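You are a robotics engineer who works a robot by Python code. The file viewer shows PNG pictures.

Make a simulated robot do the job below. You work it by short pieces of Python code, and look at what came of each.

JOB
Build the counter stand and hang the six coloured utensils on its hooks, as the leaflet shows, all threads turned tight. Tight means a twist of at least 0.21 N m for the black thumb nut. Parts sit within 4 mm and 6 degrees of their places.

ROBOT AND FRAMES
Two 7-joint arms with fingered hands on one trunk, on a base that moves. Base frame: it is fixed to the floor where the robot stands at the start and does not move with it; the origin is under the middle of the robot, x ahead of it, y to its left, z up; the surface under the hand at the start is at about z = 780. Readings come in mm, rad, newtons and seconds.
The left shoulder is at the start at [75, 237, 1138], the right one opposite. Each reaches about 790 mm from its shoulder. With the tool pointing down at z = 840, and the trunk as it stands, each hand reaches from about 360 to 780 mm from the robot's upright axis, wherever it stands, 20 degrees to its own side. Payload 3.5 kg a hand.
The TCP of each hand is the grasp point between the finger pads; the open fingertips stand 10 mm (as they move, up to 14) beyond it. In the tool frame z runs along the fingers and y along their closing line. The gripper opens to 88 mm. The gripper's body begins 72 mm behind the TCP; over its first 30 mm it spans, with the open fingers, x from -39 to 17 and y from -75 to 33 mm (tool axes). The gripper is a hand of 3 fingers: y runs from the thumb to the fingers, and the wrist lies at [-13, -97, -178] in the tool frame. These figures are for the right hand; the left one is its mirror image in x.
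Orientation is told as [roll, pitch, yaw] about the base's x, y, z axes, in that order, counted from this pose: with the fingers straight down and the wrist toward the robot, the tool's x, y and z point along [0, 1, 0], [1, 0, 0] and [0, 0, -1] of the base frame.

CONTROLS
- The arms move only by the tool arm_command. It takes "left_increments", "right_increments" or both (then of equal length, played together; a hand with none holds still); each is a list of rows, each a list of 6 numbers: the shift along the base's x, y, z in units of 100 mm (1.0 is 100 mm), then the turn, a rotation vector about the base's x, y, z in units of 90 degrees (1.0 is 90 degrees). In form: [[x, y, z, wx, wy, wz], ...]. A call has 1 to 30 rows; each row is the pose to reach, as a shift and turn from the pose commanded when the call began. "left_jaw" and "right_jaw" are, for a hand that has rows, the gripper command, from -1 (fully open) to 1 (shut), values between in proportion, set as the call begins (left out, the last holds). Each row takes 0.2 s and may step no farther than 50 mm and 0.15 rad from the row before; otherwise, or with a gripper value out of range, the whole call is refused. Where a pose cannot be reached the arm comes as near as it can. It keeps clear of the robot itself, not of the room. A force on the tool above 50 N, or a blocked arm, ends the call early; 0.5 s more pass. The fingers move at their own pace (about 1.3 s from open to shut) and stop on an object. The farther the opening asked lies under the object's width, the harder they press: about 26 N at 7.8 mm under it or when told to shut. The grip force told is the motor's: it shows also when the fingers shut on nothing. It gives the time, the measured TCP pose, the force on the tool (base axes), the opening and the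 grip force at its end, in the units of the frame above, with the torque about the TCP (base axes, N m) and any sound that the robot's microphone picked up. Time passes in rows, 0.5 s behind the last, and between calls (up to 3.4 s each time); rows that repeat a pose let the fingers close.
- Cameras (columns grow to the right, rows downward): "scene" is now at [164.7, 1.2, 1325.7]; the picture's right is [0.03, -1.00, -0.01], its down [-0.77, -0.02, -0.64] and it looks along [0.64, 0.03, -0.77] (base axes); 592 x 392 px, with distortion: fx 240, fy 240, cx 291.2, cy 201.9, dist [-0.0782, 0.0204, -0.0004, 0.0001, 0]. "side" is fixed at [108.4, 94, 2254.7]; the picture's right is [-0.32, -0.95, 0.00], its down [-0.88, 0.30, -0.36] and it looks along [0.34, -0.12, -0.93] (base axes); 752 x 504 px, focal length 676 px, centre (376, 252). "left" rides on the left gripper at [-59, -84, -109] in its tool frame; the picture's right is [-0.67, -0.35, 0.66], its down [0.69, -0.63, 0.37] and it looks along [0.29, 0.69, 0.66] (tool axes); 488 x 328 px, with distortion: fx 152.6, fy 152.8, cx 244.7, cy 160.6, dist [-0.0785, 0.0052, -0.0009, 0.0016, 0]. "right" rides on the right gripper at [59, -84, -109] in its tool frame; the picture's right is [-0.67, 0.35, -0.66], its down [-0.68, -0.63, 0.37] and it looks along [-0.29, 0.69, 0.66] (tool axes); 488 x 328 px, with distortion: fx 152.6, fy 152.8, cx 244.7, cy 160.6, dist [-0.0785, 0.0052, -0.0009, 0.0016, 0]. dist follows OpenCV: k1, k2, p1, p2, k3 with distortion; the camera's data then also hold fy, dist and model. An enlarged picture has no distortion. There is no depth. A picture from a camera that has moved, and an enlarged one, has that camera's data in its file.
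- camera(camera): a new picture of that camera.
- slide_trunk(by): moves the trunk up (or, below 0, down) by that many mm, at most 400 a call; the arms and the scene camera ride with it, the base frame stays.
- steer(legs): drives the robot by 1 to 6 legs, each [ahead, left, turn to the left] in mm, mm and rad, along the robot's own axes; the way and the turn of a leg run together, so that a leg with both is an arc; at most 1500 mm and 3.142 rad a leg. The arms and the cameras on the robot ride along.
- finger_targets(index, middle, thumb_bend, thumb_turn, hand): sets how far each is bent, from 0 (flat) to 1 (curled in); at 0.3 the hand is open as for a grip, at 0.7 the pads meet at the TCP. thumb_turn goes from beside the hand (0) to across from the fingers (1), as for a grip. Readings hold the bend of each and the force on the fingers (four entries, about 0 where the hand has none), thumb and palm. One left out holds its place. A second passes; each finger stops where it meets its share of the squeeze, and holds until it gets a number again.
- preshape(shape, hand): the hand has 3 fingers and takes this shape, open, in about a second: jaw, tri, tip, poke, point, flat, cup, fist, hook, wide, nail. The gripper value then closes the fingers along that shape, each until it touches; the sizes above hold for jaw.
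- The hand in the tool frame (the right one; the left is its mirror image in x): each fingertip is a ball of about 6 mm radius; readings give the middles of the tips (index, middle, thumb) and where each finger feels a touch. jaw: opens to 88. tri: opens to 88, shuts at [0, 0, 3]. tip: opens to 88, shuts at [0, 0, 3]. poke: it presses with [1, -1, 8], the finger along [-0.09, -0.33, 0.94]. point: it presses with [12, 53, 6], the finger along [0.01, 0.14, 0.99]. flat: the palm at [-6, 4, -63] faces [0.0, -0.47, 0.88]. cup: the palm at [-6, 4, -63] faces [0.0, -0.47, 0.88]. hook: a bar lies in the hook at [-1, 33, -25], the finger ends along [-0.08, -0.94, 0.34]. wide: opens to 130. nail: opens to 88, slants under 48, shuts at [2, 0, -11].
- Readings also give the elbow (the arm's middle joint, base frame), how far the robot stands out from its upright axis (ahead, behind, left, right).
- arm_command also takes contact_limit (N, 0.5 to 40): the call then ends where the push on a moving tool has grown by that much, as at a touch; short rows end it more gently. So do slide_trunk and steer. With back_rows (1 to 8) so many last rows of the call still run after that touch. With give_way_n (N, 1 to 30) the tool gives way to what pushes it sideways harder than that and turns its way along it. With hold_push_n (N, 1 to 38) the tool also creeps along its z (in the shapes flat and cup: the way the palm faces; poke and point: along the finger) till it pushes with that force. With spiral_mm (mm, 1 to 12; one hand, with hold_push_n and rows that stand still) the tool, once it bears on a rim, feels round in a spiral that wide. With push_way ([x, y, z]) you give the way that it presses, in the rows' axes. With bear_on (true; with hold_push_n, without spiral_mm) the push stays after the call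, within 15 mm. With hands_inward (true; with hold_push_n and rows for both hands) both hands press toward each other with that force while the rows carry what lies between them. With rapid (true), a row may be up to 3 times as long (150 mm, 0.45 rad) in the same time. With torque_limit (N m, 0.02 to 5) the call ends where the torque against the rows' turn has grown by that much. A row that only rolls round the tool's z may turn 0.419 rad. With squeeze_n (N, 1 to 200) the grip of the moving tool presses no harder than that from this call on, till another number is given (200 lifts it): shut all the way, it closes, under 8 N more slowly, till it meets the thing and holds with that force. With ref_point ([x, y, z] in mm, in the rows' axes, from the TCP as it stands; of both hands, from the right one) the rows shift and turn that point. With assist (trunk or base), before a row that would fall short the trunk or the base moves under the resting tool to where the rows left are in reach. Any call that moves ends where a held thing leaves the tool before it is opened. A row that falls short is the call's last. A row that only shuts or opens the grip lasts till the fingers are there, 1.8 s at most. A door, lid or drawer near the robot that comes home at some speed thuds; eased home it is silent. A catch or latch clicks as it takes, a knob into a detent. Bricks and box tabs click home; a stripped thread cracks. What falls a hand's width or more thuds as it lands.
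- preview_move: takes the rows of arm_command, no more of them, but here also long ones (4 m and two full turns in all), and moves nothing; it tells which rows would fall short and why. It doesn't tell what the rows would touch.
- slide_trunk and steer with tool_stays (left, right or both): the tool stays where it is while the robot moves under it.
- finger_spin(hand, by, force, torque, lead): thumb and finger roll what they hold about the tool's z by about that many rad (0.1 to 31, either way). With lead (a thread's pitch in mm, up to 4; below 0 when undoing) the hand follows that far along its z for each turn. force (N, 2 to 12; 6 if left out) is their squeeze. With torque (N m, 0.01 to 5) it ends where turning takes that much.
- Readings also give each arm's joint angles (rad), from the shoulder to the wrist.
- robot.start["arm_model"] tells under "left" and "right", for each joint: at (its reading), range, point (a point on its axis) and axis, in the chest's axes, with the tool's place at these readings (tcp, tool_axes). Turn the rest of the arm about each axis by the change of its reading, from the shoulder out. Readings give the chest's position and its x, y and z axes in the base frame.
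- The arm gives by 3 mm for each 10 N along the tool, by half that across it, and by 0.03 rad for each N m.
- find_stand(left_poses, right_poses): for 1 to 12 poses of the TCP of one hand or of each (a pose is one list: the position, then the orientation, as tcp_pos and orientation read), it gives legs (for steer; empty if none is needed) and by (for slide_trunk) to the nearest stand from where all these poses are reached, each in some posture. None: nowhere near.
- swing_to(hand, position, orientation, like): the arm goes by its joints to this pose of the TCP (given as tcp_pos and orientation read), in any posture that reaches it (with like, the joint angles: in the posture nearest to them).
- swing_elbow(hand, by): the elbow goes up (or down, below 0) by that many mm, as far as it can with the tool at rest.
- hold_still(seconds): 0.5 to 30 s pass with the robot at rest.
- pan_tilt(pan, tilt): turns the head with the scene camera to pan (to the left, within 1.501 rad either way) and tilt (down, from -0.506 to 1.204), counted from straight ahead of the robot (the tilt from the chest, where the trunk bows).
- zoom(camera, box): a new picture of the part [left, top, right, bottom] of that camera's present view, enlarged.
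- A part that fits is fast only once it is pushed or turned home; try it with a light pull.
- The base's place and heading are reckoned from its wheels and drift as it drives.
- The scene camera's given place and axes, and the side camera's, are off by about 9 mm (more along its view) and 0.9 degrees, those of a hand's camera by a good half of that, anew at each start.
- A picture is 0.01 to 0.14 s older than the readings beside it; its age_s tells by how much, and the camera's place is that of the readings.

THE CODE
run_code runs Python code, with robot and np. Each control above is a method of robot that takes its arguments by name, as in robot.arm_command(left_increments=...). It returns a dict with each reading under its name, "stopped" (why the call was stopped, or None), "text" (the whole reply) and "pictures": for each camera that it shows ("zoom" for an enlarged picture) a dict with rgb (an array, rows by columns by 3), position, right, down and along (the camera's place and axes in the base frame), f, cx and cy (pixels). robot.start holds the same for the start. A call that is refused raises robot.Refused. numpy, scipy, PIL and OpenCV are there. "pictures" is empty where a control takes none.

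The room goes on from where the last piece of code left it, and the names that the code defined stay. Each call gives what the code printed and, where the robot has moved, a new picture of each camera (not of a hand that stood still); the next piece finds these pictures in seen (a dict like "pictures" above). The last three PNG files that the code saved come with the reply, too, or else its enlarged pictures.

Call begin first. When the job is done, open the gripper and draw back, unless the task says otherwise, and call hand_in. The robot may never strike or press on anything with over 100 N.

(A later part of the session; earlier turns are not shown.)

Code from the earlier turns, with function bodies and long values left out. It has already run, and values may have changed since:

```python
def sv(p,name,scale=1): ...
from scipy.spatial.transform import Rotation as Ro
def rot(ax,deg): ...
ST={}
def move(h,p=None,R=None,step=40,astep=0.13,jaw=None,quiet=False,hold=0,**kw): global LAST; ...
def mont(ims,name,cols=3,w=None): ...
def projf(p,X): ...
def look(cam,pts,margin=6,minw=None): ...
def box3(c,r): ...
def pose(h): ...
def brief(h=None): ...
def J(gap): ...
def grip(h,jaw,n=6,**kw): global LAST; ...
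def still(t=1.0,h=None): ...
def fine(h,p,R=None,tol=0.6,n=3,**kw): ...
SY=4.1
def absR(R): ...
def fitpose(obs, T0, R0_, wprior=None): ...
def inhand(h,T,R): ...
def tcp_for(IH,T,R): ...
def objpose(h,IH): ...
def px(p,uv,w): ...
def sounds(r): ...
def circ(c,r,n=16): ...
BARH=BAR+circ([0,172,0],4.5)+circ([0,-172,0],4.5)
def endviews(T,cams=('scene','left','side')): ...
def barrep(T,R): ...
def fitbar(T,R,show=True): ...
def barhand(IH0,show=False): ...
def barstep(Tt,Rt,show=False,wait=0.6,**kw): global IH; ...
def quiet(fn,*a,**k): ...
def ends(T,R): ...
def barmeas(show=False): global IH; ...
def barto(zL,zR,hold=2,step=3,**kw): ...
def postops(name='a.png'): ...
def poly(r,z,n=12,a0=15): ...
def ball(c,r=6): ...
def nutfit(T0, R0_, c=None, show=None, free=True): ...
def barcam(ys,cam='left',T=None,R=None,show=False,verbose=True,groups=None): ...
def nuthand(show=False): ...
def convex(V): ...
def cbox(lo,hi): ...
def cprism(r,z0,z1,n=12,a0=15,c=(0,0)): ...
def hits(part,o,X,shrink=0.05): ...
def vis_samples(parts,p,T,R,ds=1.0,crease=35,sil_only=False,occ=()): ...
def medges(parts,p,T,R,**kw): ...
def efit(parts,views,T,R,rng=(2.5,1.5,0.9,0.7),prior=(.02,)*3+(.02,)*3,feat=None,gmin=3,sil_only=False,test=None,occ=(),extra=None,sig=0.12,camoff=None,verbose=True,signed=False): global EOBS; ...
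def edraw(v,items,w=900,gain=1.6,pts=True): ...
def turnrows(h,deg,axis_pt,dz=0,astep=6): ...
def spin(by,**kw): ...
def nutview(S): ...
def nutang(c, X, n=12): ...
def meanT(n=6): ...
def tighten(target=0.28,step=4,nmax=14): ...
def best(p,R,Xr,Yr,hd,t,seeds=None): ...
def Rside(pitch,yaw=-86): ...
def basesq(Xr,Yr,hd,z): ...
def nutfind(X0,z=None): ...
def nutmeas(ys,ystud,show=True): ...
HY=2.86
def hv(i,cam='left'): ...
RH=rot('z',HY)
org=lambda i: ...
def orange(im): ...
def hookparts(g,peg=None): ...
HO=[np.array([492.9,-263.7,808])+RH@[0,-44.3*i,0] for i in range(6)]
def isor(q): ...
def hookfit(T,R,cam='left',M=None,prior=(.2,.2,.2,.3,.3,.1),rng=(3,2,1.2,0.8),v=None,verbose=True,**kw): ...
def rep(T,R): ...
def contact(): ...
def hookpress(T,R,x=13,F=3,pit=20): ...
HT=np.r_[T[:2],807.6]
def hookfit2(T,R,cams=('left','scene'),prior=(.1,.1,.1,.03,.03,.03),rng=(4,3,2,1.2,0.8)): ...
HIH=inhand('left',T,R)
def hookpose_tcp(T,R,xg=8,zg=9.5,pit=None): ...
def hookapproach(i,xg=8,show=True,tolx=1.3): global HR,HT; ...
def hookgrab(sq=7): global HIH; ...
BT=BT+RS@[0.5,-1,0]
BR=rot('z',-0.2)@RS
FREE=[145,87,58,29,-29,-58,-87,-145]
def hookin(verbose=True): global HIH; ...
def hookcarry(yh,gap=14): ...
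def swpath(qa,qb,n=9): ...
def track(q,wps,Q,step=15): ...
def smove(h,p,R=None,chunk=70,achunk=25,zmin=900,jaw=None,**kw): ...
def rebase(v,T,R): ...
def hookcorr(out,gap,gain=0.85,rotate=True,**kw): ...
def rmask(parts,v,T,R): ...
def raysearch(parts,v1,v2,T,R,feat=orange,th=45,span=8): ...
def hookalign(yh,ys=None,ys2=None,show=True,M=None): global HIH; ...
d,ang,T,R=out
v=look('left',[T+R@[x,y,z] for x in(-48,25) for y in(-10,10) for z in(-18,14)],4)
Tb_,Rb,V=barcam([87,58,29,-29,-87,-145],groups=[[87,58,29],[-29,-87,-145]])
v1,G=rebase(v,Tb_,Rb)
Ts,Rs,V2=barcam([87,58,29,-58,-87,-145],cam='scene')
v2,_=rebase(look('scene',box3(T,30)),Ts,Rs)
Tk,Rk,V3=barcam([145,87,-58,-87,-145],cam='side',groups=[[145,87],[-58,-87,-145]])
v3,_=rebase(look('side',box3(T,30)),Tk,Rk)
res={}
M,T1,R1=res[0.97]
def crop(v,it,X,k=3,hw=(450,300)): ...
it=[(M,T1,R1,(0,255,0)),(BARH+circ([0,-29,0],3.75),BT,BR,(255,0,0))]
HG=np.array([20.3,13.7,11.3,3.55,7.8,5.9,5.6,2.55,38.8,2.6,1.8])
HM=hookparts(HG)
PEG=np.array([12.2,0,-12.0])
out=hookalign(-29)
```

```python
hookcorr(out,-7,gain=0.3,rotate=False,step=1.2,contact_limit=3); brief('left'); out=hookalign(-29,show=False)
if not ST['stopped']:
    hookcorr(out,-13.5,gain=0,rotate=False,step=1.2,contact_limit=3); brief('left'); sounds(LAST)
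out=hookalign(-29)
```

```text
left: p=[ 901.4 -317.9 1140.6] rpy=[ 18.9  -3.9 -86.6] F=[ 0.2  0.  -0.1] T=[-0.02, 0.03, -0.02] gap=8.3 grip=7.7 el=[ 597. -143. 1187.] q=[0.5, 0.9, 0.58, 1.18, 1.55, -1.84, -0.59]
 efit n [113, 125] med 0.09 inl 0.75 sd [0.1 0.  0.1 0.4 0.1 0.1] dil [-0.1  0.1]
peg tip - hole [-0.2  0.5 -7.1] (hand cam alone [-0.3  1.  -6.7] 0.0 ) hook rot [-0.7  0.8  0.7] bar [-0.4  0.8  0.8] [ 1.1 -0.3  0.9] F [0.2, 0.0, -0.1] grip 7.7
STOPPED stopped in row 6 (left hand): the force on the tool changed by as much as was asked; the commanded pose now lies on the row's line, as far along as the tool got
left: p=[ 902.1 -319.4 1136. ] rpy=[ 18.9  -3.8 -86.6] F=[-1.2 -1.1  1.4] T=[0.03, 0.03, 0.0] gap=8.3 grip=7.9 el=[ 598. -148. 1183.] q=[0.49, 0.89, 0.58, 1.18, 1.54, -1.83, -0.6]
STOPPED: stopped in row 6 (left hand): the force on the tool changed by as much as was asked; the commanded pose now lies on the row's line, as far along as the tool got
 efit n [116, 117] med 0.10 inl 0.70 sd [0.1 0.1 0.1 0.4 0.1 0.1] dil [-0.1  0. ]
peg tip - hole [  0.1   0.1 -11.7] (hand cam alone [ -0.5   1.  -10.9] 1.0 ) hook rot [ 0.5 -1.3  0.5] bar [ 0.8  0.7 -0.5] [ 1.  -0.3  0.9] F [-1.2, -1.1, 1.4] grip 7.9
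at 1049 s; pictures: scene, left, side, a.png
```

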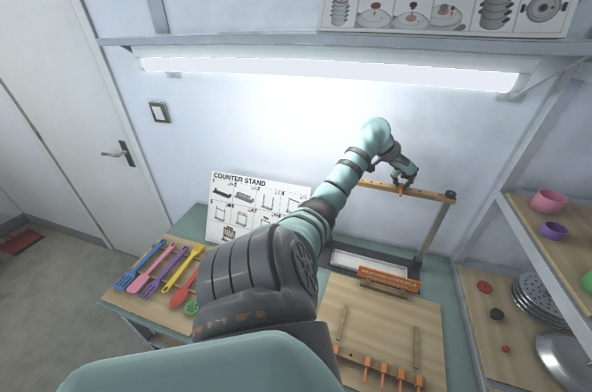

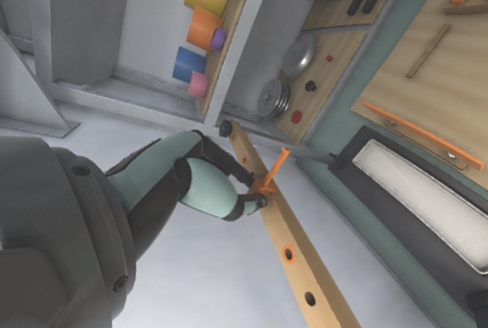

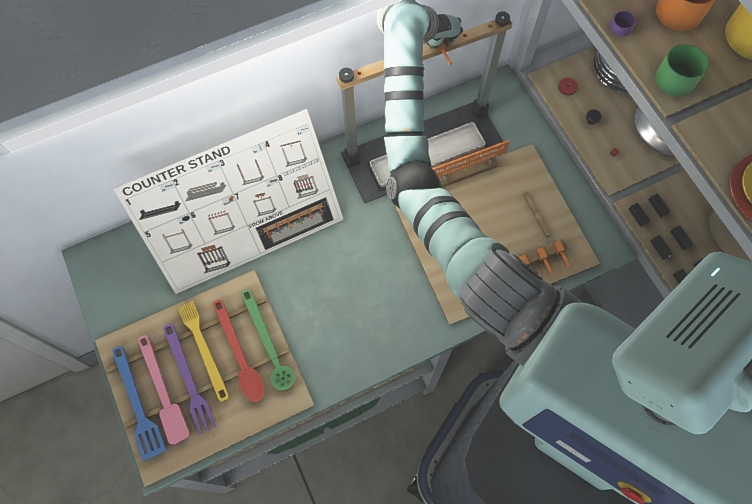

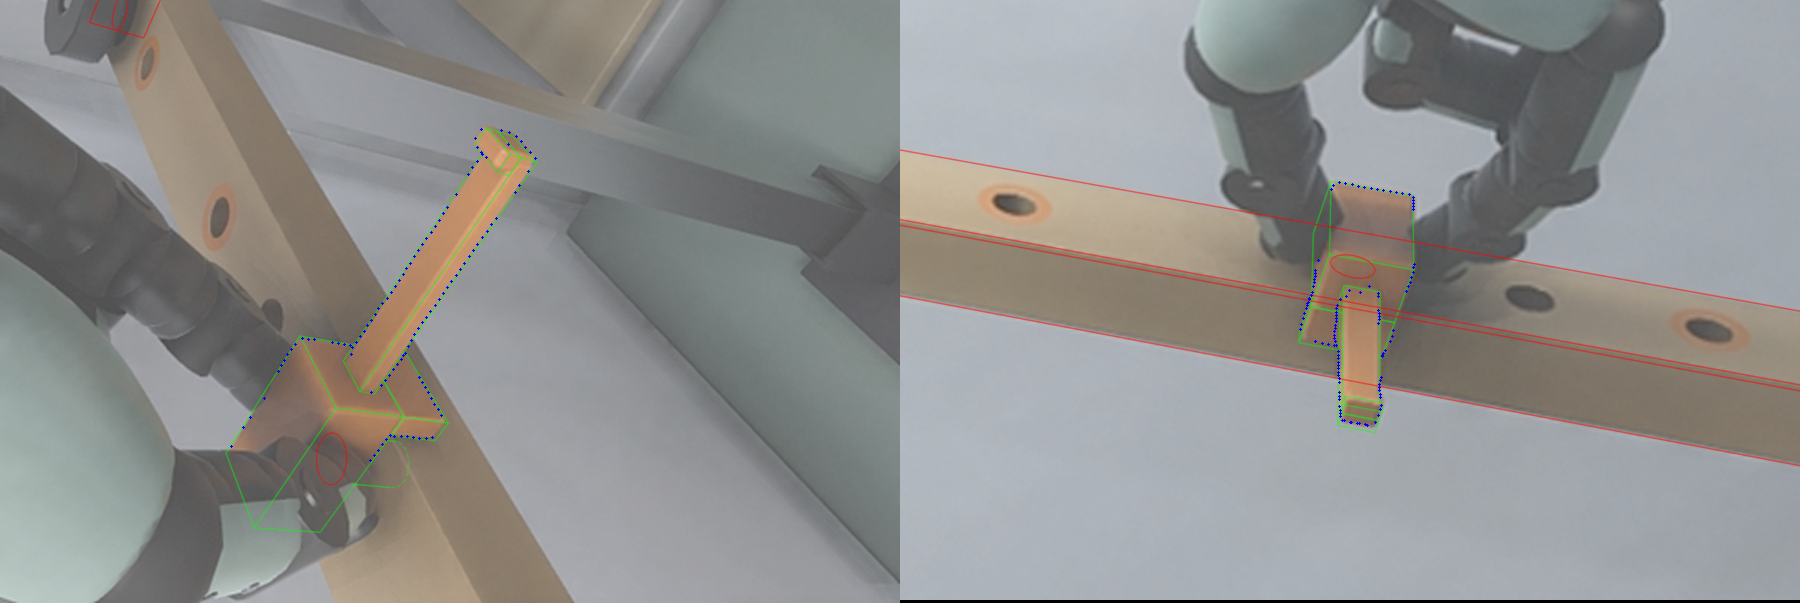

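```python
def hookseat(yh,F=6,show=True,y_off=0):
    global HIH
    p,Q=pose('left'); off=p-(BT+BR@[0,yh,0])
    H=BT+BR@[0,yh+y_off,0]
    Q=rot('z',SY)@Rside(20,-90); tp=H+[0,0,11.4+6]-Q@[0,0,6.5]
    move('left',[p[0],p[1],max(p[2],tp[2]+8)],None,step=4,quiet=True,contact_limit=4)
    move('left',tp+[0,0,8],Q,step=6,quiet=True,contact_limit=4); grip('left',J(3),n=5,squeeze_n=6)
    quiet(fine,'left',tp+[0,0,6],Q)
    r=quiet(move,'left',tp+[0,0,-6],Q,step=1.5,contact_limit=F,quiet=True); sounds(r); print('pressed: cap over bar %.1f'%(pose('left')[0]+Q@[0,0,6.5]-H)[2],ST['left_wrist_force'],bool(r['stopped']))
    p,_=pose('left'); move('left',p+[0,0,14],Q,step=4,quiet=True,jaw=J(24),hold=2)
    HIH=inhand('left',BT+BR@[-12.2,yh,0],BR); return hookalign(yh,show=show)
grip('left',J(24),n=5)
FREE.remove(-29)
out=hookseat(-29)
```

```text
left: p=[ 902.7 -317.9 1136. ] rpy=[ 18.9  -3.8 -86.6] F=[ 0.4 -0.1  2.6] T=[0.05, -0.02, 0.0] gap=23.3 grip=0.0 el=[ 598. -145. 1183.] q=[0.49, 0.89, 0.58, 1.17, 1.54, -1.83, -0.6]
   tips [[-0.1, 17.7, 3.8], [6.6, -4.4, -40.3], [0.1, -20.8, 3.6]] ff [0.1, 0.1, 0.0, 0.0, 2.7, 0.1] [('left_touch', [None, None, [-3.7, -23.2, 9.8]])]
left: p=[ 902.8 -318.4 1154.1] rpy=[ 20.1   0.1 -85.6] F=[-0.1  0.9  1.3] T=[0.0, -0.04, -0.03] gap=0.1 grip=0.1 el=[ 603. -144. 1196.] q=[0.52, 0.93, 0.53, 1.2, 1.52, -1.87, -0.52]
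   tips [[-1.3, 7.0, 3.8], [7.4, -2.6, -39.1], [0.1, -8.0, 3.5]] ff [0.1, 0.1, 0.1, 0.0, 0.0, 0.0] []
pressed: cap over bar 15.2 [0.0, -0.9, 1.7] True
 efit n [138, 142] med 0.10 inl 0.86 sd [0.1 0.  0.1 0.4 0.1 0.1] dil [-0.1 -0. ]
peg tip - hole [ -0.5  -0.1 -11.4] (hand cam alone [ -0.6   0.7 -10.9] -0.5 ) hook rot [-0.3 -0.4 -1.1] bar [ 0.8  0.8 -0.5] [ 0.9 -0.3  0.8] F [-0.3, -1.1, -0.6] grip 0.1
at 1061 s; pictures: scene, left, side, a.png
```

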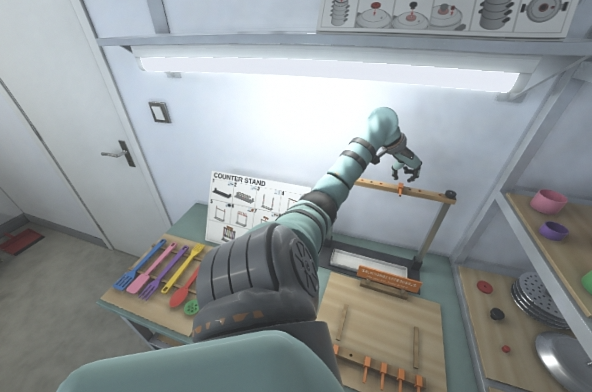

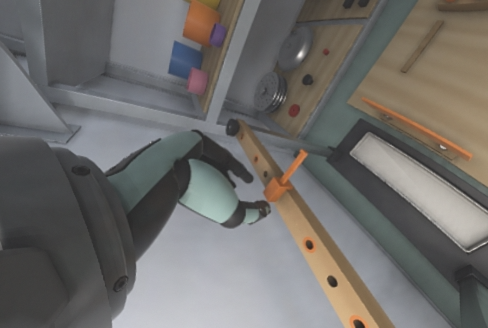

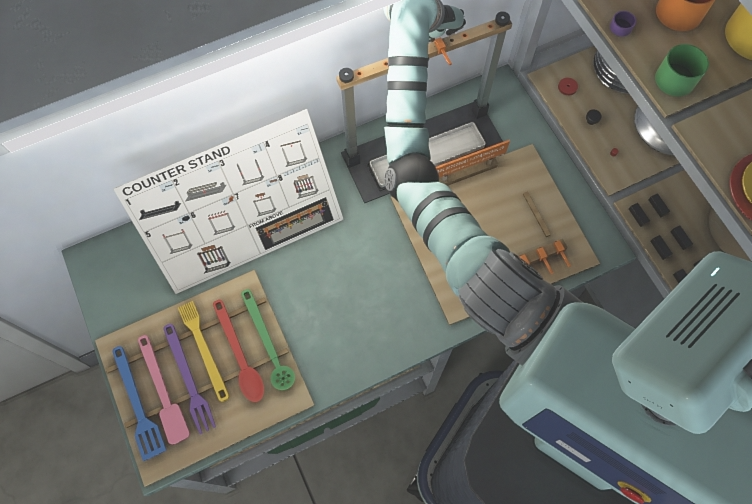

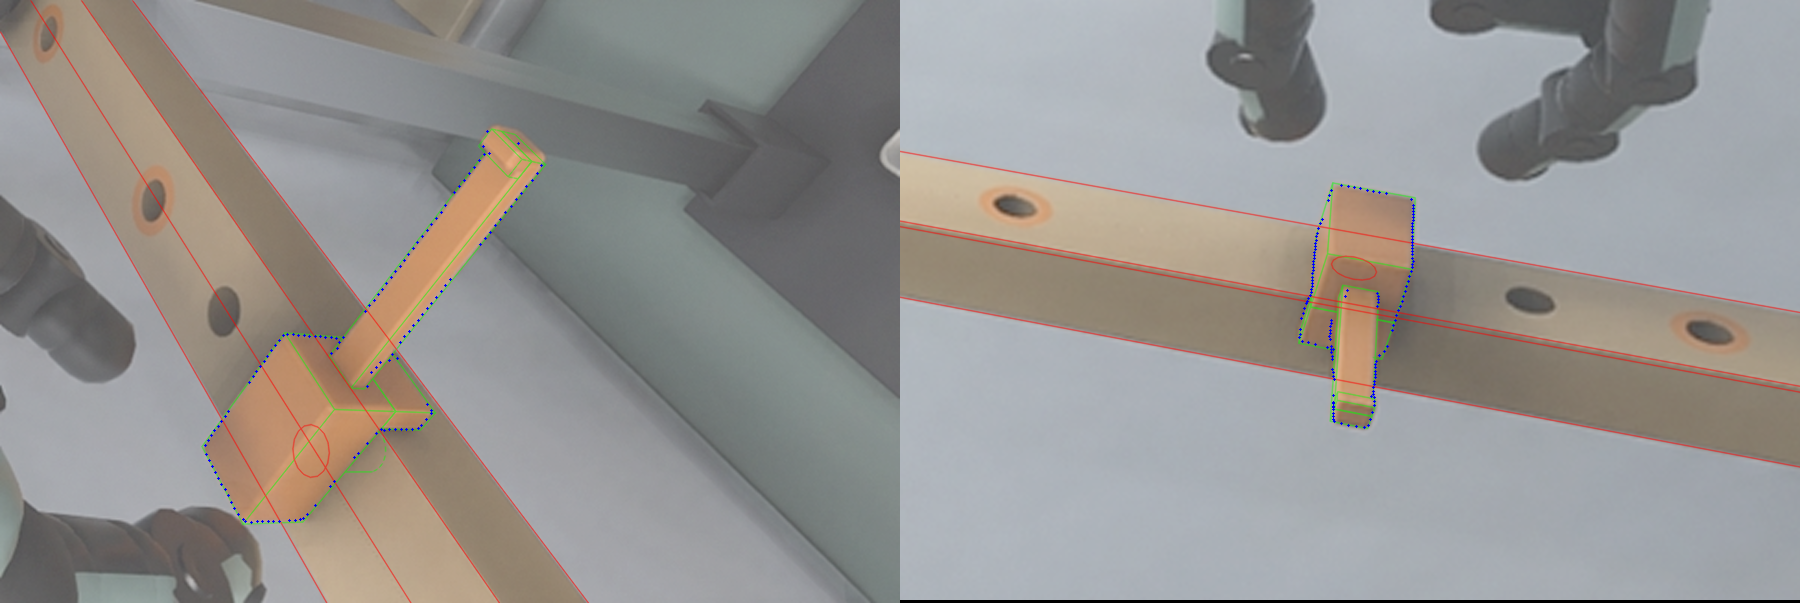

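```python
HO=[h+np.array([-1.5,0.7,1.5]) for h in HO]
def toRack(i):
    p,Q=pose('left'); Q2=hookpose_tcp(HO[i],RH)[1]
    for w in (p+[-80,0,5],[720,(p[1]+HO[i][1])/2-20,1070],[570,HO[i][1]-15,930]):
        r=quiet(smove,'left',w,Q2)
        if r['stopped']: print('stopped',r['stopped']); brief('left'); return False
    return True
def hookapproach(i,xg=8,show=True,tolx=1.0,zg=9.3):
    global HT,HR
    tp,Q=hookpose_tcp(HO[i],RH,xg,zg)
    r=smove('left',tp+[0,0,22],Q,jaw=J(24))
    if r['stopped']: return False
    pri=(.2,.2,.5,1,1,.3)
    T,R,v=hookfit(HO[i],RH,prior=pri,rng=(4,3,2,1.2,.8)); ya=np.degrees(np.arctan2(R[1,0],R[0,0])); print(T,np.degrees(Ro.from_matrix(R).as_rotvec()))
    if np.linalg.norm(T-HO[i])>6 or abs(ya-HY)>5: print('odd fit'); return False
    Rh=rot('z',ya); Ts=[T]
    tp,Q=hookpose_tcp(T,Rh,xg,zg)
    move('left',tp+[0,0,4.5],Q,step=6,contact_limit=3,quiet=True)
    for k in range(5):
        T,R,v=hookfit(np.mean(Ts,0),Rh,prior=pri,verbose=False); Ts.append(T); Tm=np.mean(Ts,0); c=Rh.T@(contact()-T); cm=Rh.T@(contact()-Tm); print('contact in hook frame',c,cm); c=(c+cm)/2
        if ST['stopped'] or (abs(c[0]-xg)<tolx and abs(c[1])<1.5): break
        p,_=pose('left'); move('left',p+Rh@[0.8*(xg-c[0]),-0.8*c[1],0],Q,step=3,contact_limit=3,quiet=True)
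    p,_=pose('left'); quiet(move,'left',p+[0,0,zg-c[2]],Q,step=1.2,contact_limit=2.8,quiet=True)
    if ST['stopped']:
        print('touched'); p,_=pose('left'); move('left',p+[0,0,1.2],Q,step=1.2,quiet=True)
    brief('left')
    T,R,v=hookfit(np.mean(Ts,0),Rh,prior=pri); Ts.append(T); print('contact in hook frame',Rh.T@(contact()-T),Rh.T@(contact()-np.mean(Ts,0)),'mean origin',np.mean(Ts,0)); HT=T; HR=R
    if show: sv({'rgb':edraw(v,[(HM,T,R,(0,255,0))])},'a.png')
    return True
if toRack(0): hookapproach(0,1.5)
```

```text
left: p=[ 491.1 -264.3  843.3] rpy=[ 21.8  -2.7 -87.5] F=[-0.7  0.4  0.6] T=[0.0, 0.02, 0.0] gap=27.0 grip=0.1 el=[ 238.   27. 1101.] q=[-0.78, 0.21, 0.03, 2.11, 0.82, -0.72, -0.89]
 efit n [146] med 0.06 inl 0.93 sd [0.3 0.3 0.3 0.7 0.4 0.3] dil [0.]
[ 492.8 -264.7  808. ] [ 0.7 -2.6  4.9]
contact in hook frame [ 3.4  1.4 13.9] [ 3.3  1.  13.7]
contact in hook frame [ 2.  -0.6 11.5] [ 2.4 -1.1 12.9]
left: p=[ 493.4 -265.8  822.5] rpy=[ 22.5  -2.9 -84.9] F=[-0.4  0.   0.3] T=[-0.01, 0.01, 0.0] gap=27.0 grip=0.1 el=[ 241.   20. 1094.] q=[-0.76, 0.22, -0.01, 2.03, 0.72, -0.62, -0.84]
 efit n [139] med 0.06 inl 0.96 sd [0.3 0.3 0.3 0.7 0.3 0.3] dil [0.]
contact in hook frame [ 1.7 -1.1 12.4] [ 1.5 -0.8 11.5] mean origin [ 493.  -265.2  808.2]
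at 1072 s; pictures: scene, left, side, a.png
```

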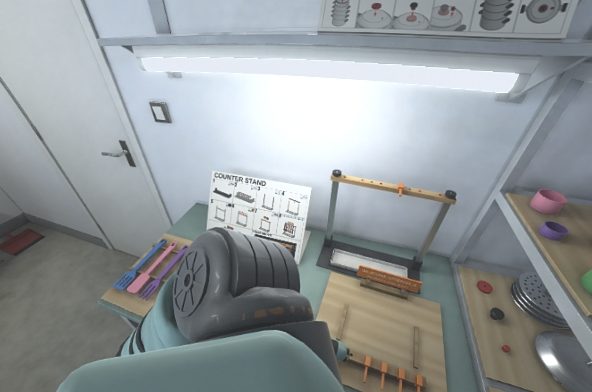

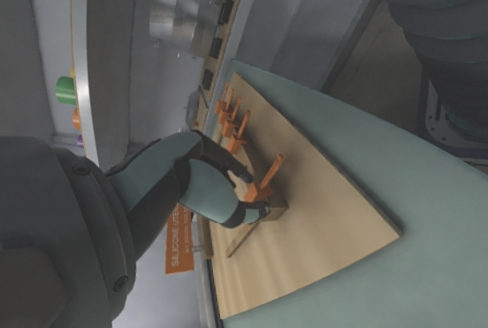

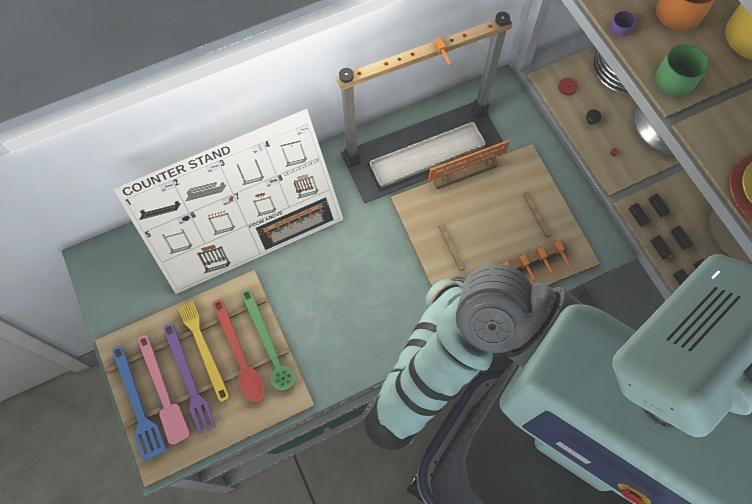

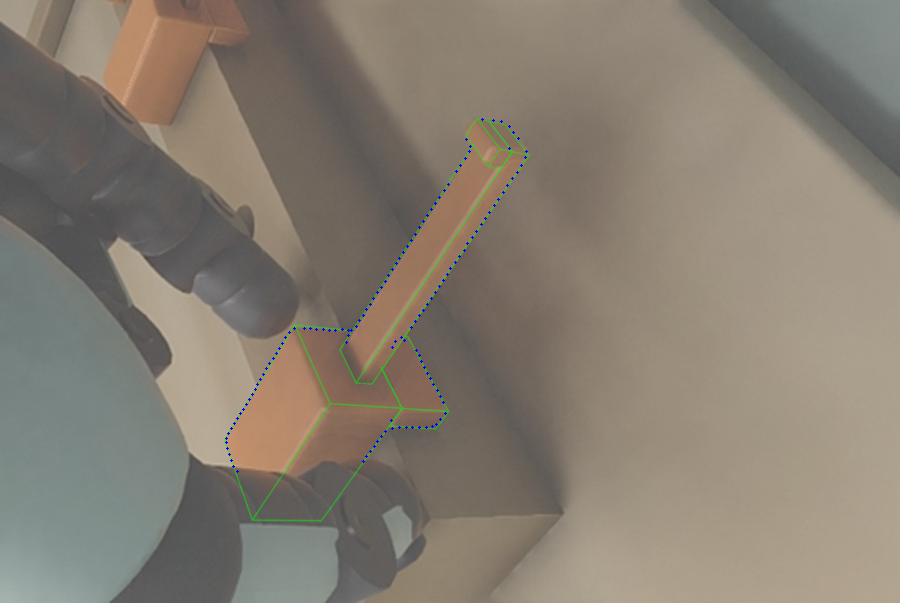

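```python
def hooktest():
    global HIH
    grip('left',1,n=8,squeeze_n=11); still(1,'left'); T,R,v=hookin(); rep(T,R); print(np.degrees(Ro.from_matrix(R).as_rotvec()))
    grip('left',1,n=4,squeeze_n=8); T,R,v=hookin(); rep(T,R); print(np.degrees(Ro.from_matrix(R).as_rotvec()))
    sv({'rgb':edraw(v,[(HM,T,R,(0,255,0))])},'b.png')
p,Q=pose('left'); move('left',p+[0,0,-1.0],Q,step=1,contact_limit=2.8)
hookgrab(); hooktest()
```

```text
left: p=[ 493.1 -265.3  819.2] rpy=[ 22.5  -2.8 -85. ] F=[0.8 0.9 0.7] T=[-0.02, 0.01, 0.04] gap=27.0 grip=0.1 el=[ 240.   23. 1096.] q=[-0.76, 0.22, -0.01, 2.03, 0.72, -0.61, -0.84]
left: p=[ 492.  -266.9  821.4] rpy=[ 22.5  -2.8 -85. ] F=[-0.2 -1.2  2.9] T=[0.03, 0.02, -0.03] gap=10.0 grip=7.1 el=[ 242.   22. 1094.] q=[-0.76, 0.22, -0.01, 2.03, 0.72, -0.62, -0.84]
   tips [[-0.8, 6.1, 3.6], [6.8, -3.3, -44.3], [-0.7, -18.5, 2.0]] ff [7.5, 0.1, 0.0, 0.0, 5.8, 0.0] [('left_touch', [[-0.2, 2.3, 3.9], None, [-1.9, -21.1, 9.9]])]
 efit n [122] med 0.05 inl 0.94 sd [0.4 0.3 0.4 0.6 0.4 0.3] dil [0.]
[ 491.8 -261.2  809.8] [-9.3 -3.  -6.1]
 tips in hook frame [[3.1, -12.9, 6.2], [-2.0, 10.8, 10.6]] touch [[3.1, -9.0, 6.5], [-1.0, 14.6, 3.2]] F [-0.2, -1.2, 2.9] grip 7.1
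left: p=[ 494.2 -265.8  825.4] rpy=[ 22.5  -2.9 -84.9] F=[-0.1 -1.6 -0.8] T=[-0.01, 0.01, 0.0] gap=10.0 grip=7.5 el=[ 242.   22. 1096.] q=[-0.77, 0.22, -0.01, 2.05, 0.72, -0.63, -0.83]
 efit n [52] med 0.05 inl 0.91 sd [2.5 2.5 2.9 6.5 1.7 1. ] dil [0.]
[ 452.  -226.1  848.4] [ 30.    4.3 -14.4]
 tips in hook frame [[54.1, -38.4, 1.3], [49.0, -20.6, -10.8]] touch [[54.5, -37.3, -2.3], [48.7, -24.9, -7.4]] F [-0.1, -1.6, -0.8] grip 7.5
left: p=[ 494.2 -265.9  825.5] rpy=[ 22.5  -2.9 -85. ] F=[ 0.4 -1.6  0.3] T=[-0.02, 0.01, -0.02] gap=8.2 grip=10.9 el=[ 242.   22. 1096.] q=[-0.77, 0.22, -0.01, 2.05, 0.72, -0.63, -0.83]
   tips [[-1.4, 6.3, 2.6], [7.4, -1.8, -49.1], [0.0, -15.7, 2.2]] ff [10.9, 0.0, 0.0, 0.1, 9.2, 0.0] [('left_touch', [[-1.5, 2.6, 4.5], None, [-0.4, -11.9, 2.1]])]
left meanF [0.23, -1.86, -0.5] F [0.0, -2.1, 0.0] T [-0.04, -0.01, -0.04] ff [10.7, 0.0, 0.0, 0.1, 9.0, 0.0] touch [[-1.0, 3.0, 3.2], None, [-0.6, -11.7, 1.8]]
 efit n [48] med 0.05 inl 1.00 sd [0.7 0.6 0.6 2.  1.1 0.6] dil [0.]
 tips in hook frame [[53.2, -27.5, -8.9], [46.5, -6.5, -10.5]] touch [[52.7, -24.2, -9.6], [47.2, -10.5, -10.0]] F [0.0, -2.1, 0.0] grip 10.9
[  1.4  13.  -15.9]
left: p=[ 494.1 -266.   825.7] rpy=[ 22.5  -2.9 -85. ] F=[-0.4 -1.8  0.4] T=[-0.05, 0.03, 0.0] gap=7.0 grip=8.3 el=[ 242.   22. 1096.] q=[-0.77, 0.22, -0.01, 2.05, 0.72, -0.63, -0.83]
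   tips [[-1.4, 6.3, 2.6], [7.4, -1.8, -49.1], [0.0, -15.7, 2.2]] ff [8.8, 0.0, 0.0, 0.0, 6.4, 0.0] [('left_touch', [[0.3, 2.9, 5.0], None, [-0.4, -11.1, 1.9]])]
 efit n [54] med 0.04 inl 0.95 sd [0.6 0.6 0.5 1.8 1.1 0.7] dil [0.]
 tips in hook frame [[54.2, -29.0, -8.4], [48.0, -8.0, -10.4]] touch [[55.8, -25.0, -9.9], [49.0, -12.4, -9.7]] F [-0.4, -1.8, 0.4] grip 8.3
[  2.4  13.4 -15.2]
at 1080 s; pictures: scene, left, side, a.png, b.png
```

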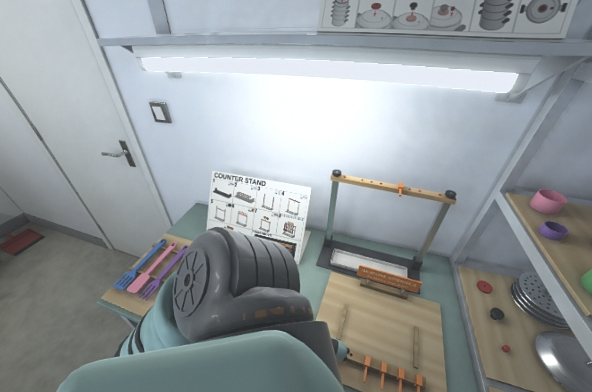

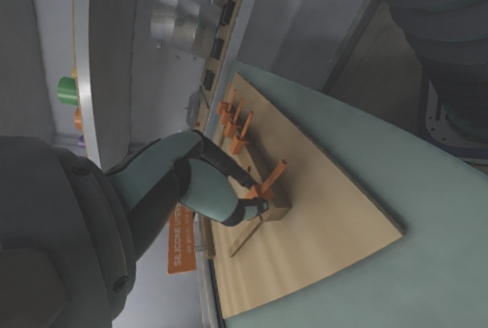

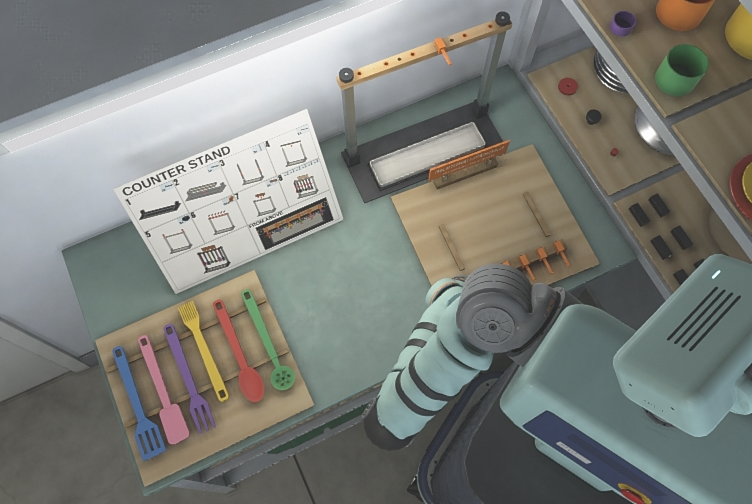

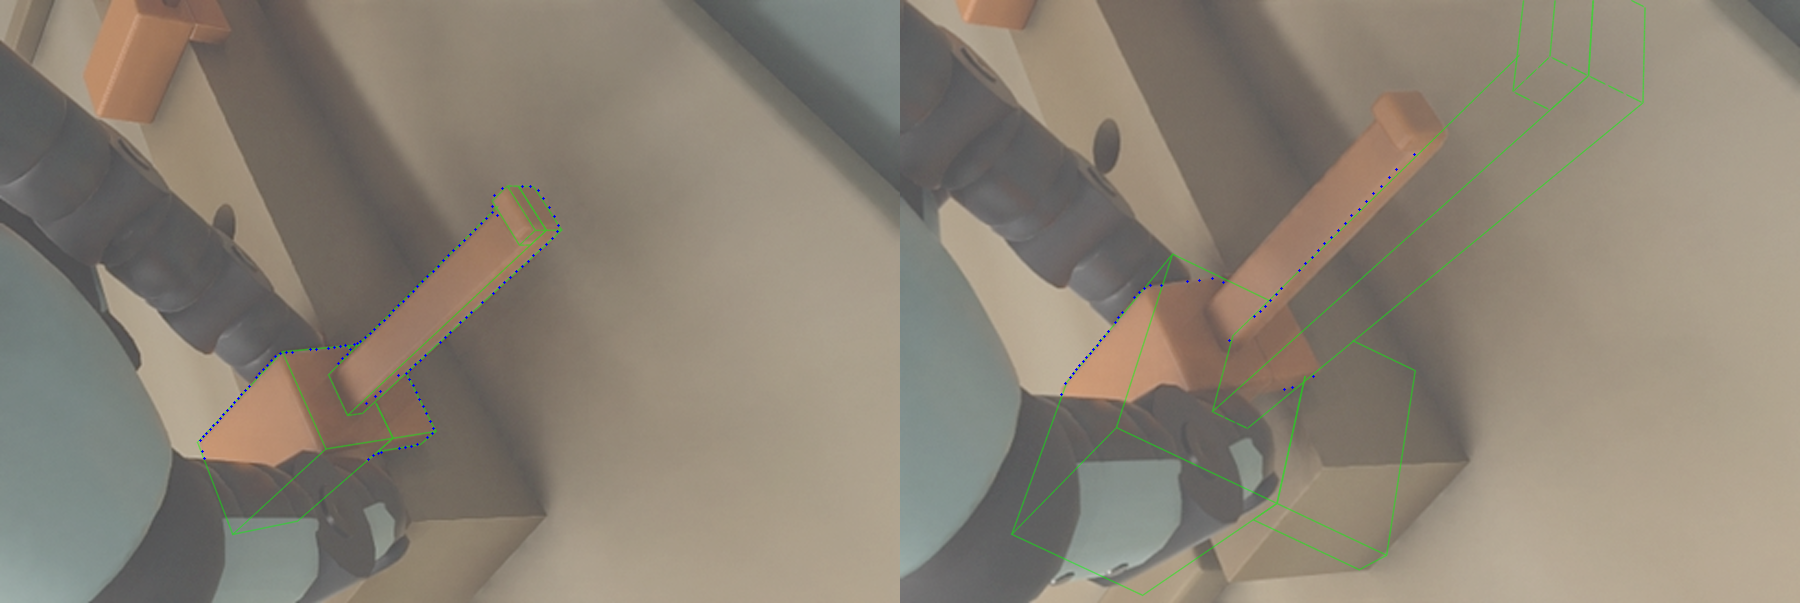

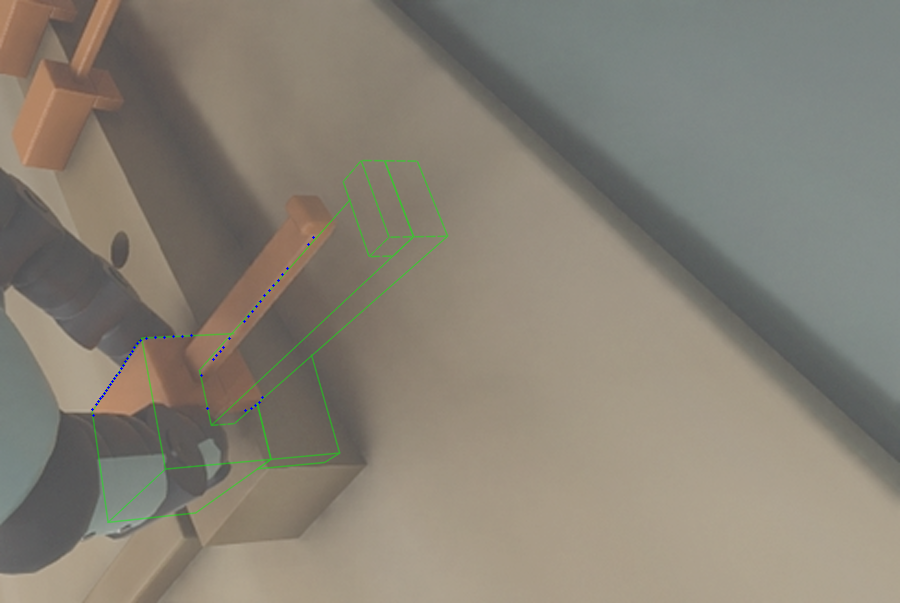

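```python
import inspect
p,Q=pose('left')
move('left',p+[0,0,-4],Q,step=1.2,contact_limit=2.8)
grip('left',J(24),n=6)
p,_=pose('left'); move('left',p+[0,0,16],Q,step=4)
T,R,v=hookfit(np.array([493,-265.2,808.5]),RH,prior=(.2,.2,.3,.1,.1,.1),rng=(4,3,2,1.2,.8))
print(T,np.degrees(Ro.from_matrix(R).as_rotvec()))
v2=look('scene',box3(T,45))
mont([edraw(v,[(HM,T,R,(0,255,0))]),edraw(v2,[(HM,T,R,(0,255,0))])],'a.png',2)
```

```text
left: p=[ 493.5 -266.9  822.1] rpy=[ 22.5  -2.9 -84.9] F=[-0.6 -2.   1. ] T=[-0.01, -0.02, -0.05] gap=6.4 grip=7.9 el=[ 241.   19. 1096.] q=[-0.76, 0.22, -0.01, 2.04, 0.71, -0.62, -0.84]
left: p=[ 494.9 -265.5  821.4] rpy=[ 22.5  -2.8 -85. ] F=[ 0.3  0.5 -0.4] T=[-0.01, 0.02, -0.03] gap=26.1 grip=0.0 el=[ 241.   19. 1096.] q=[-0.76, 0.22, -0.01, 2.04, 0.71, -0.62, -0.84]
   tips [[-0.3, 16.7, 3.2], [7.7, -3.8, -40.0], [-0.1, -18.9, 1.7]] ff [0.0, 0.1, 0.0, 0.1, 0.0, 0.0] []
left: p=[ 493.3 -265.5  841.3] rpy=[ 22.5  -2.8 -85. ] F=[-1.  -0.3  0.6] T=[0.04, -0.01, 0.0] gap=26.1 grip=0.0 el=[ 236.   27. 1098.] q=[-0.78, 0.22, 0.0, 2.1, 0.71, -0.67, -0.8]
 efit n [135] med 0.05 inl 0.96 sd [0.3 0.2 0.3 0.7 0.4 0.3] dil [0.]
[ 493.  -262.5  807.7] [ 0.  -2.8 -1.5]
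at 1085 s; pictures: scene, left, side, a.png
```

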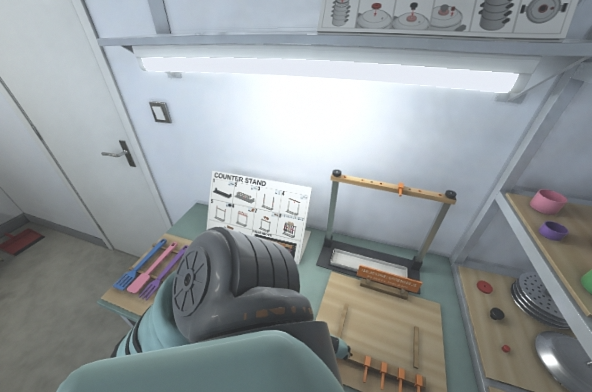

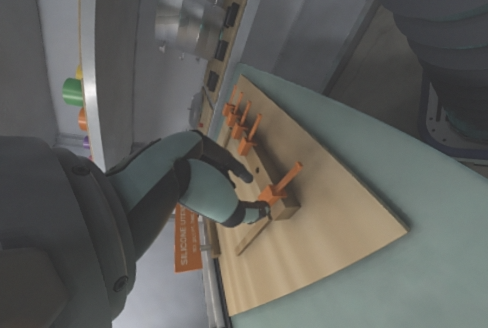

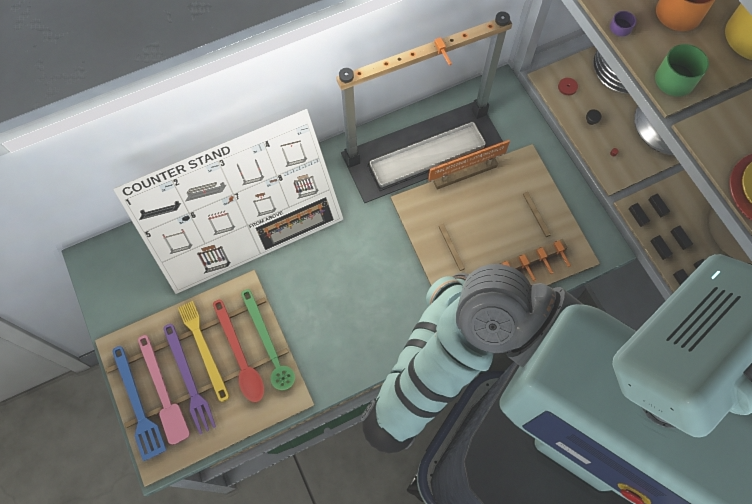

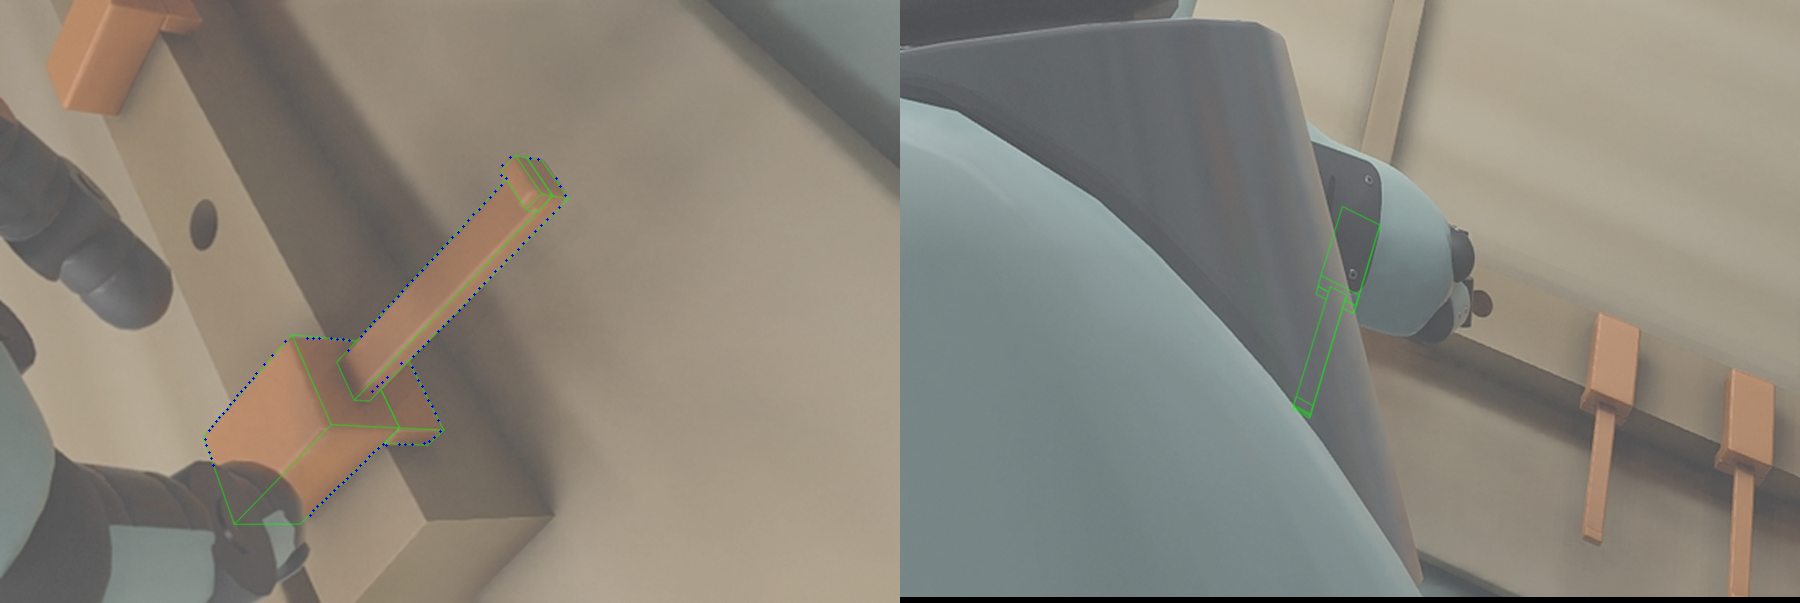

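```python
grip('left',J(3),n=5,squeeze_n=6)
hookpress(np.array([493,-263.0,808.5]),rot('z',0.5))
grip('left',J(24),n=5)
T,R,v=hookfit(np.array([493,-263,808.5]),RH,prior=(.2,.2,.3,.1,.1,.1),rng=(4,3,2,1.2,.8))
print(T,np.degrees(Ro.from_matrix(R).as_rotvec()))
sv({'rgb':edraw(v,[(HM,T,R,(0,255,0))])},'a.png')
```

```text
left: p=[ 493.1 -265.4  841.1] rpy=[ 22.5  -2.8 -85. ] F=[-0.2 -0.1  0.1] T=[-0.02, -0.02, 0.01] gap=3.3 grip=0.0 el=[ 237.   26. 1100.] q=[-0.78, 0.22, 0.0, 2.1, 0.71, -0.67, -0.8]
   tips [[-1.0, 5.4, 3.2], [6.6, -3.9, -39.8], [0.4, -6.6, 2.6]] ff [0.0, 0.1, 0.0, 0.0, 0.0, 0.1] []
left: p=[ 504.  -263.   839.4] rpy=[ 20.1   0.  -89.5] F=[-0.7  0.2  0.2] T=[0.02, 0.03, -0.04] gap=2.8 grip=0.1 el=[ 272.   35. 1099.] q=[-0.74, 0.33, 0.01, 2.1, 0.81, -0.78, -0.75]
left: p=[ 504.4 -262.3  832.2] rpy=[ 20.1   0.  -89.5] F=[0.2 0.4 0.4] T=[0.03, 0.02, 0.01] gap=3.1 grip=0.0 el=[ 274.   36. 1099.] q=[-0.73, 0.33, -0.0, 2.07, 0.81, -0.75, -0.77]
STOPPED: stopped in row 8 (left hand): the force on the tool changed by as much as was asked; the commanded pose now lies on the row's line, as far along as the tool got
cap height over origin 17.591997964891675
left: p=[ 503.6 -261.4  843. ] rpy=[ 20.1   0.1 -89.5] F=[0.3 0.2 0.6] T=[0.0, -0.02, 0.01] gap=22.4 grip=0.0 el=[ 272.   40. 1101.] q=[-0.74, 0.34, 0.01, 2.11, 0.81, -0.78, -0.74]
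   tips [[0.0, 18.4, 3.1], [6.8, -3.5, -39.1], [-0.4, -18.9, 3.5]] ff [0.1, 0.0, 0.1, 0.0, 0.0, 0.1] []
 efit n [161] med 0.07 inl 0.93 sd [0.2 0.2 0.3 0.6 0.5 0.3] dil [0.]
[ 492.7 -262.4  808.2] [-0.5 -2.6 -1. ]
at 1094 s; pictures: scene, left, side, a.png
```

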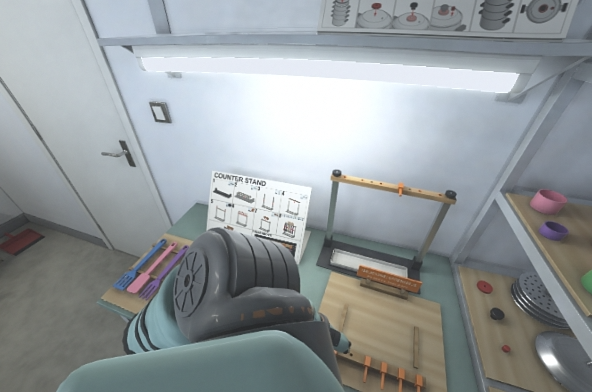

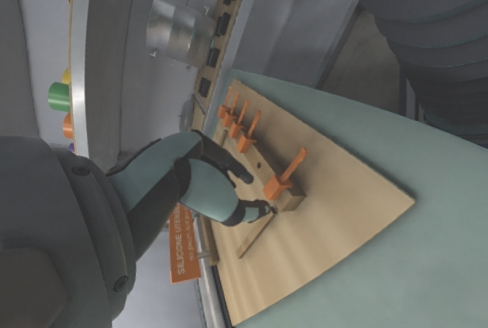

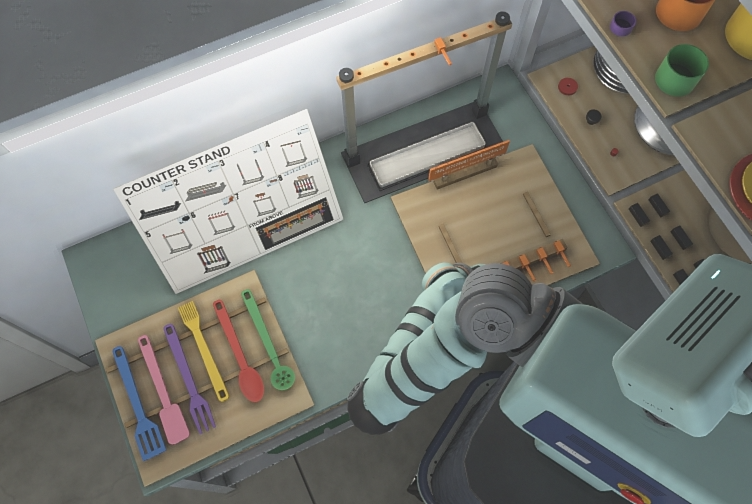

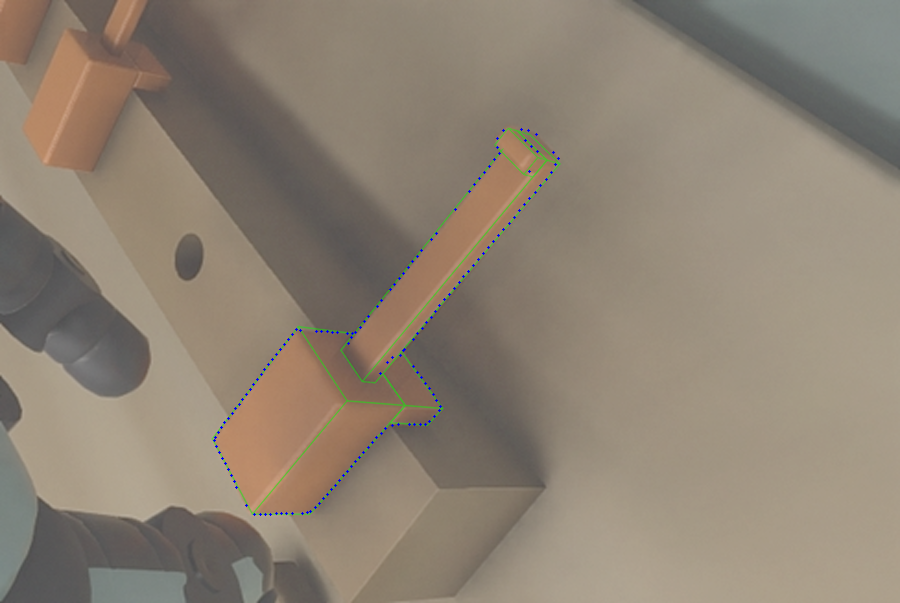

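```python
import linecache
def src_def(s,name='<h%d>'):
    global _n; _n=globals().get('_n',0)+1; fn=name%_n; linecache.cache[fn]=(len(s),None,s.splitlines(True),fn); exec(compile(s,fn,'exec'),globals())
def hookapproach(i,xg=8,show=True,tolx=1.0,ztcp=822.3,T0=None):
    global HT,HR
    T0=HO[i] if T0 is None else np.array(T0)
    tp,Q=hookpose_tcp(T0,RH,xg,9.3); tp[2]=ztcp
    r=smove('left',tp+[0,0,20],Q,jaw=J(24))
    if r['stopped']: return False
    pri=(.2,.2,.5,1,.3,.2)
    T,R,v=hookfit(T0,RH,prior=pri,rng=(4,3,2,1.2,.8)); ya=np.degrees(np.arctan2(R[1,0],R[0,0])); print(T,np.degrees(Ro.from_matrix(R).as_rotvec()))
    if np.linalg.norm(T-T0)>6 or abs(ya-HY)>6: print('odd fit'); return False
    Rh=rot('z',ya); Ts=[T]
    tp,Q=hookpose_tcp(T,Rh,xg,9.3); tp[2]=ztcp
    move('left',tp+[0,0,4],Q,step=6,contact_limit=3,quiet=True)
    for k in range(6):
        T,R,v=hookfit(np.mean(Ts,0),R,prior=pri,verbose=False); Ts.append(T); Tm=np.mean(Ts,0); c=Rh.T@(contact()-T); cm=Rh.T@(contact()-Tm); print('contact in hook frame',c,cm,'tcp z',pose('left')[0][2]); c=(c+cm)/2
        p,_=pose('left')
        if ST['stopped'] or (abs(c[0]-xg)<tolx and abs(c[1])<1.2 and abs(p[2]-ztcp)<0.7): break
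        q=p+Rh@[0.8*(xg-c[0]),-0.8*c[1],0]; q[2]=max(ztcp,p[2]-3) if p[2]>ztcp else ztcp
        move('left',q,Q,step=1.5,contact_limit=3,quiet=True)
    brief('left'); HT=T; HR=R; print('mean origin',np.mean(Ts,0))
    if show: sv({'rgb':edraw(v,[(HM,T,R,(0,255,0))])},'a.png')
    return True
hookapproach(0,xg=2.5,T0=[492.8,-262.4,808.5])
```

```text
left: p=[ 493.2 -262.7  843.5] rpy=[ 22.1  -2.5 -87. ] F=[-0.5 -0.8 -0.1] T=[0.04, 0.0, -0.01] gap=22.4 grip=0.1 el=[ 247.   36. 1105.] q=[-0.79, 0.28, -0.01, 2.11, 0.74, -0.68, -0.79]
 efit n [140] med 0.06 inl 0.94 sd [0.3 0.3 0.3 0.6 0.4 0.3] dil [0.]
[ 492.9 -264.5  808.7] [ 0.2 -2.7 -0.8]
contact in hook frame [ 3.1 -0.7 14.8] [ 3.4 -0.3 14.6] tcp z 825.8
contact in hook frame [ 1.  -0.8 10. ] [ 1.3 -0.6 10.5] tcp z 821.9
contact in hook frame [ 4.3  0.5 12.3] [ 3.9  0.5 11.7] tcp z 822.9
contact in hook frame [ 2.3 -0.6  9.3] [ 2.4 -0.2  9.3] tcp z 820.5
contact in hook frame [ 1.4 -0.2 11.7] [ 2.  -0.1 12.2] tcp z 823.5
contact in hook frame [ 2.4  0.5 10.5] [ 1.5  0.3 11.5] tcp z 823.0
left: p=[ 494.4 -263.5  821. ] rpy=[ 21.9  -2.4 -90.8] F=[-1.  -0.8  0.2] T=[0.01, 0.0, 0.01] gap=22.4 grip=0.0 el=[ 276.   44. 1106.] q=[-0.75, 0.36, -0.06, 2.02, 0.79, -0.59, -0.85]
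mean origin [ 493.2 -263.9  808.7]
at 1100 s; pictures: scene, left, side, a.png
```

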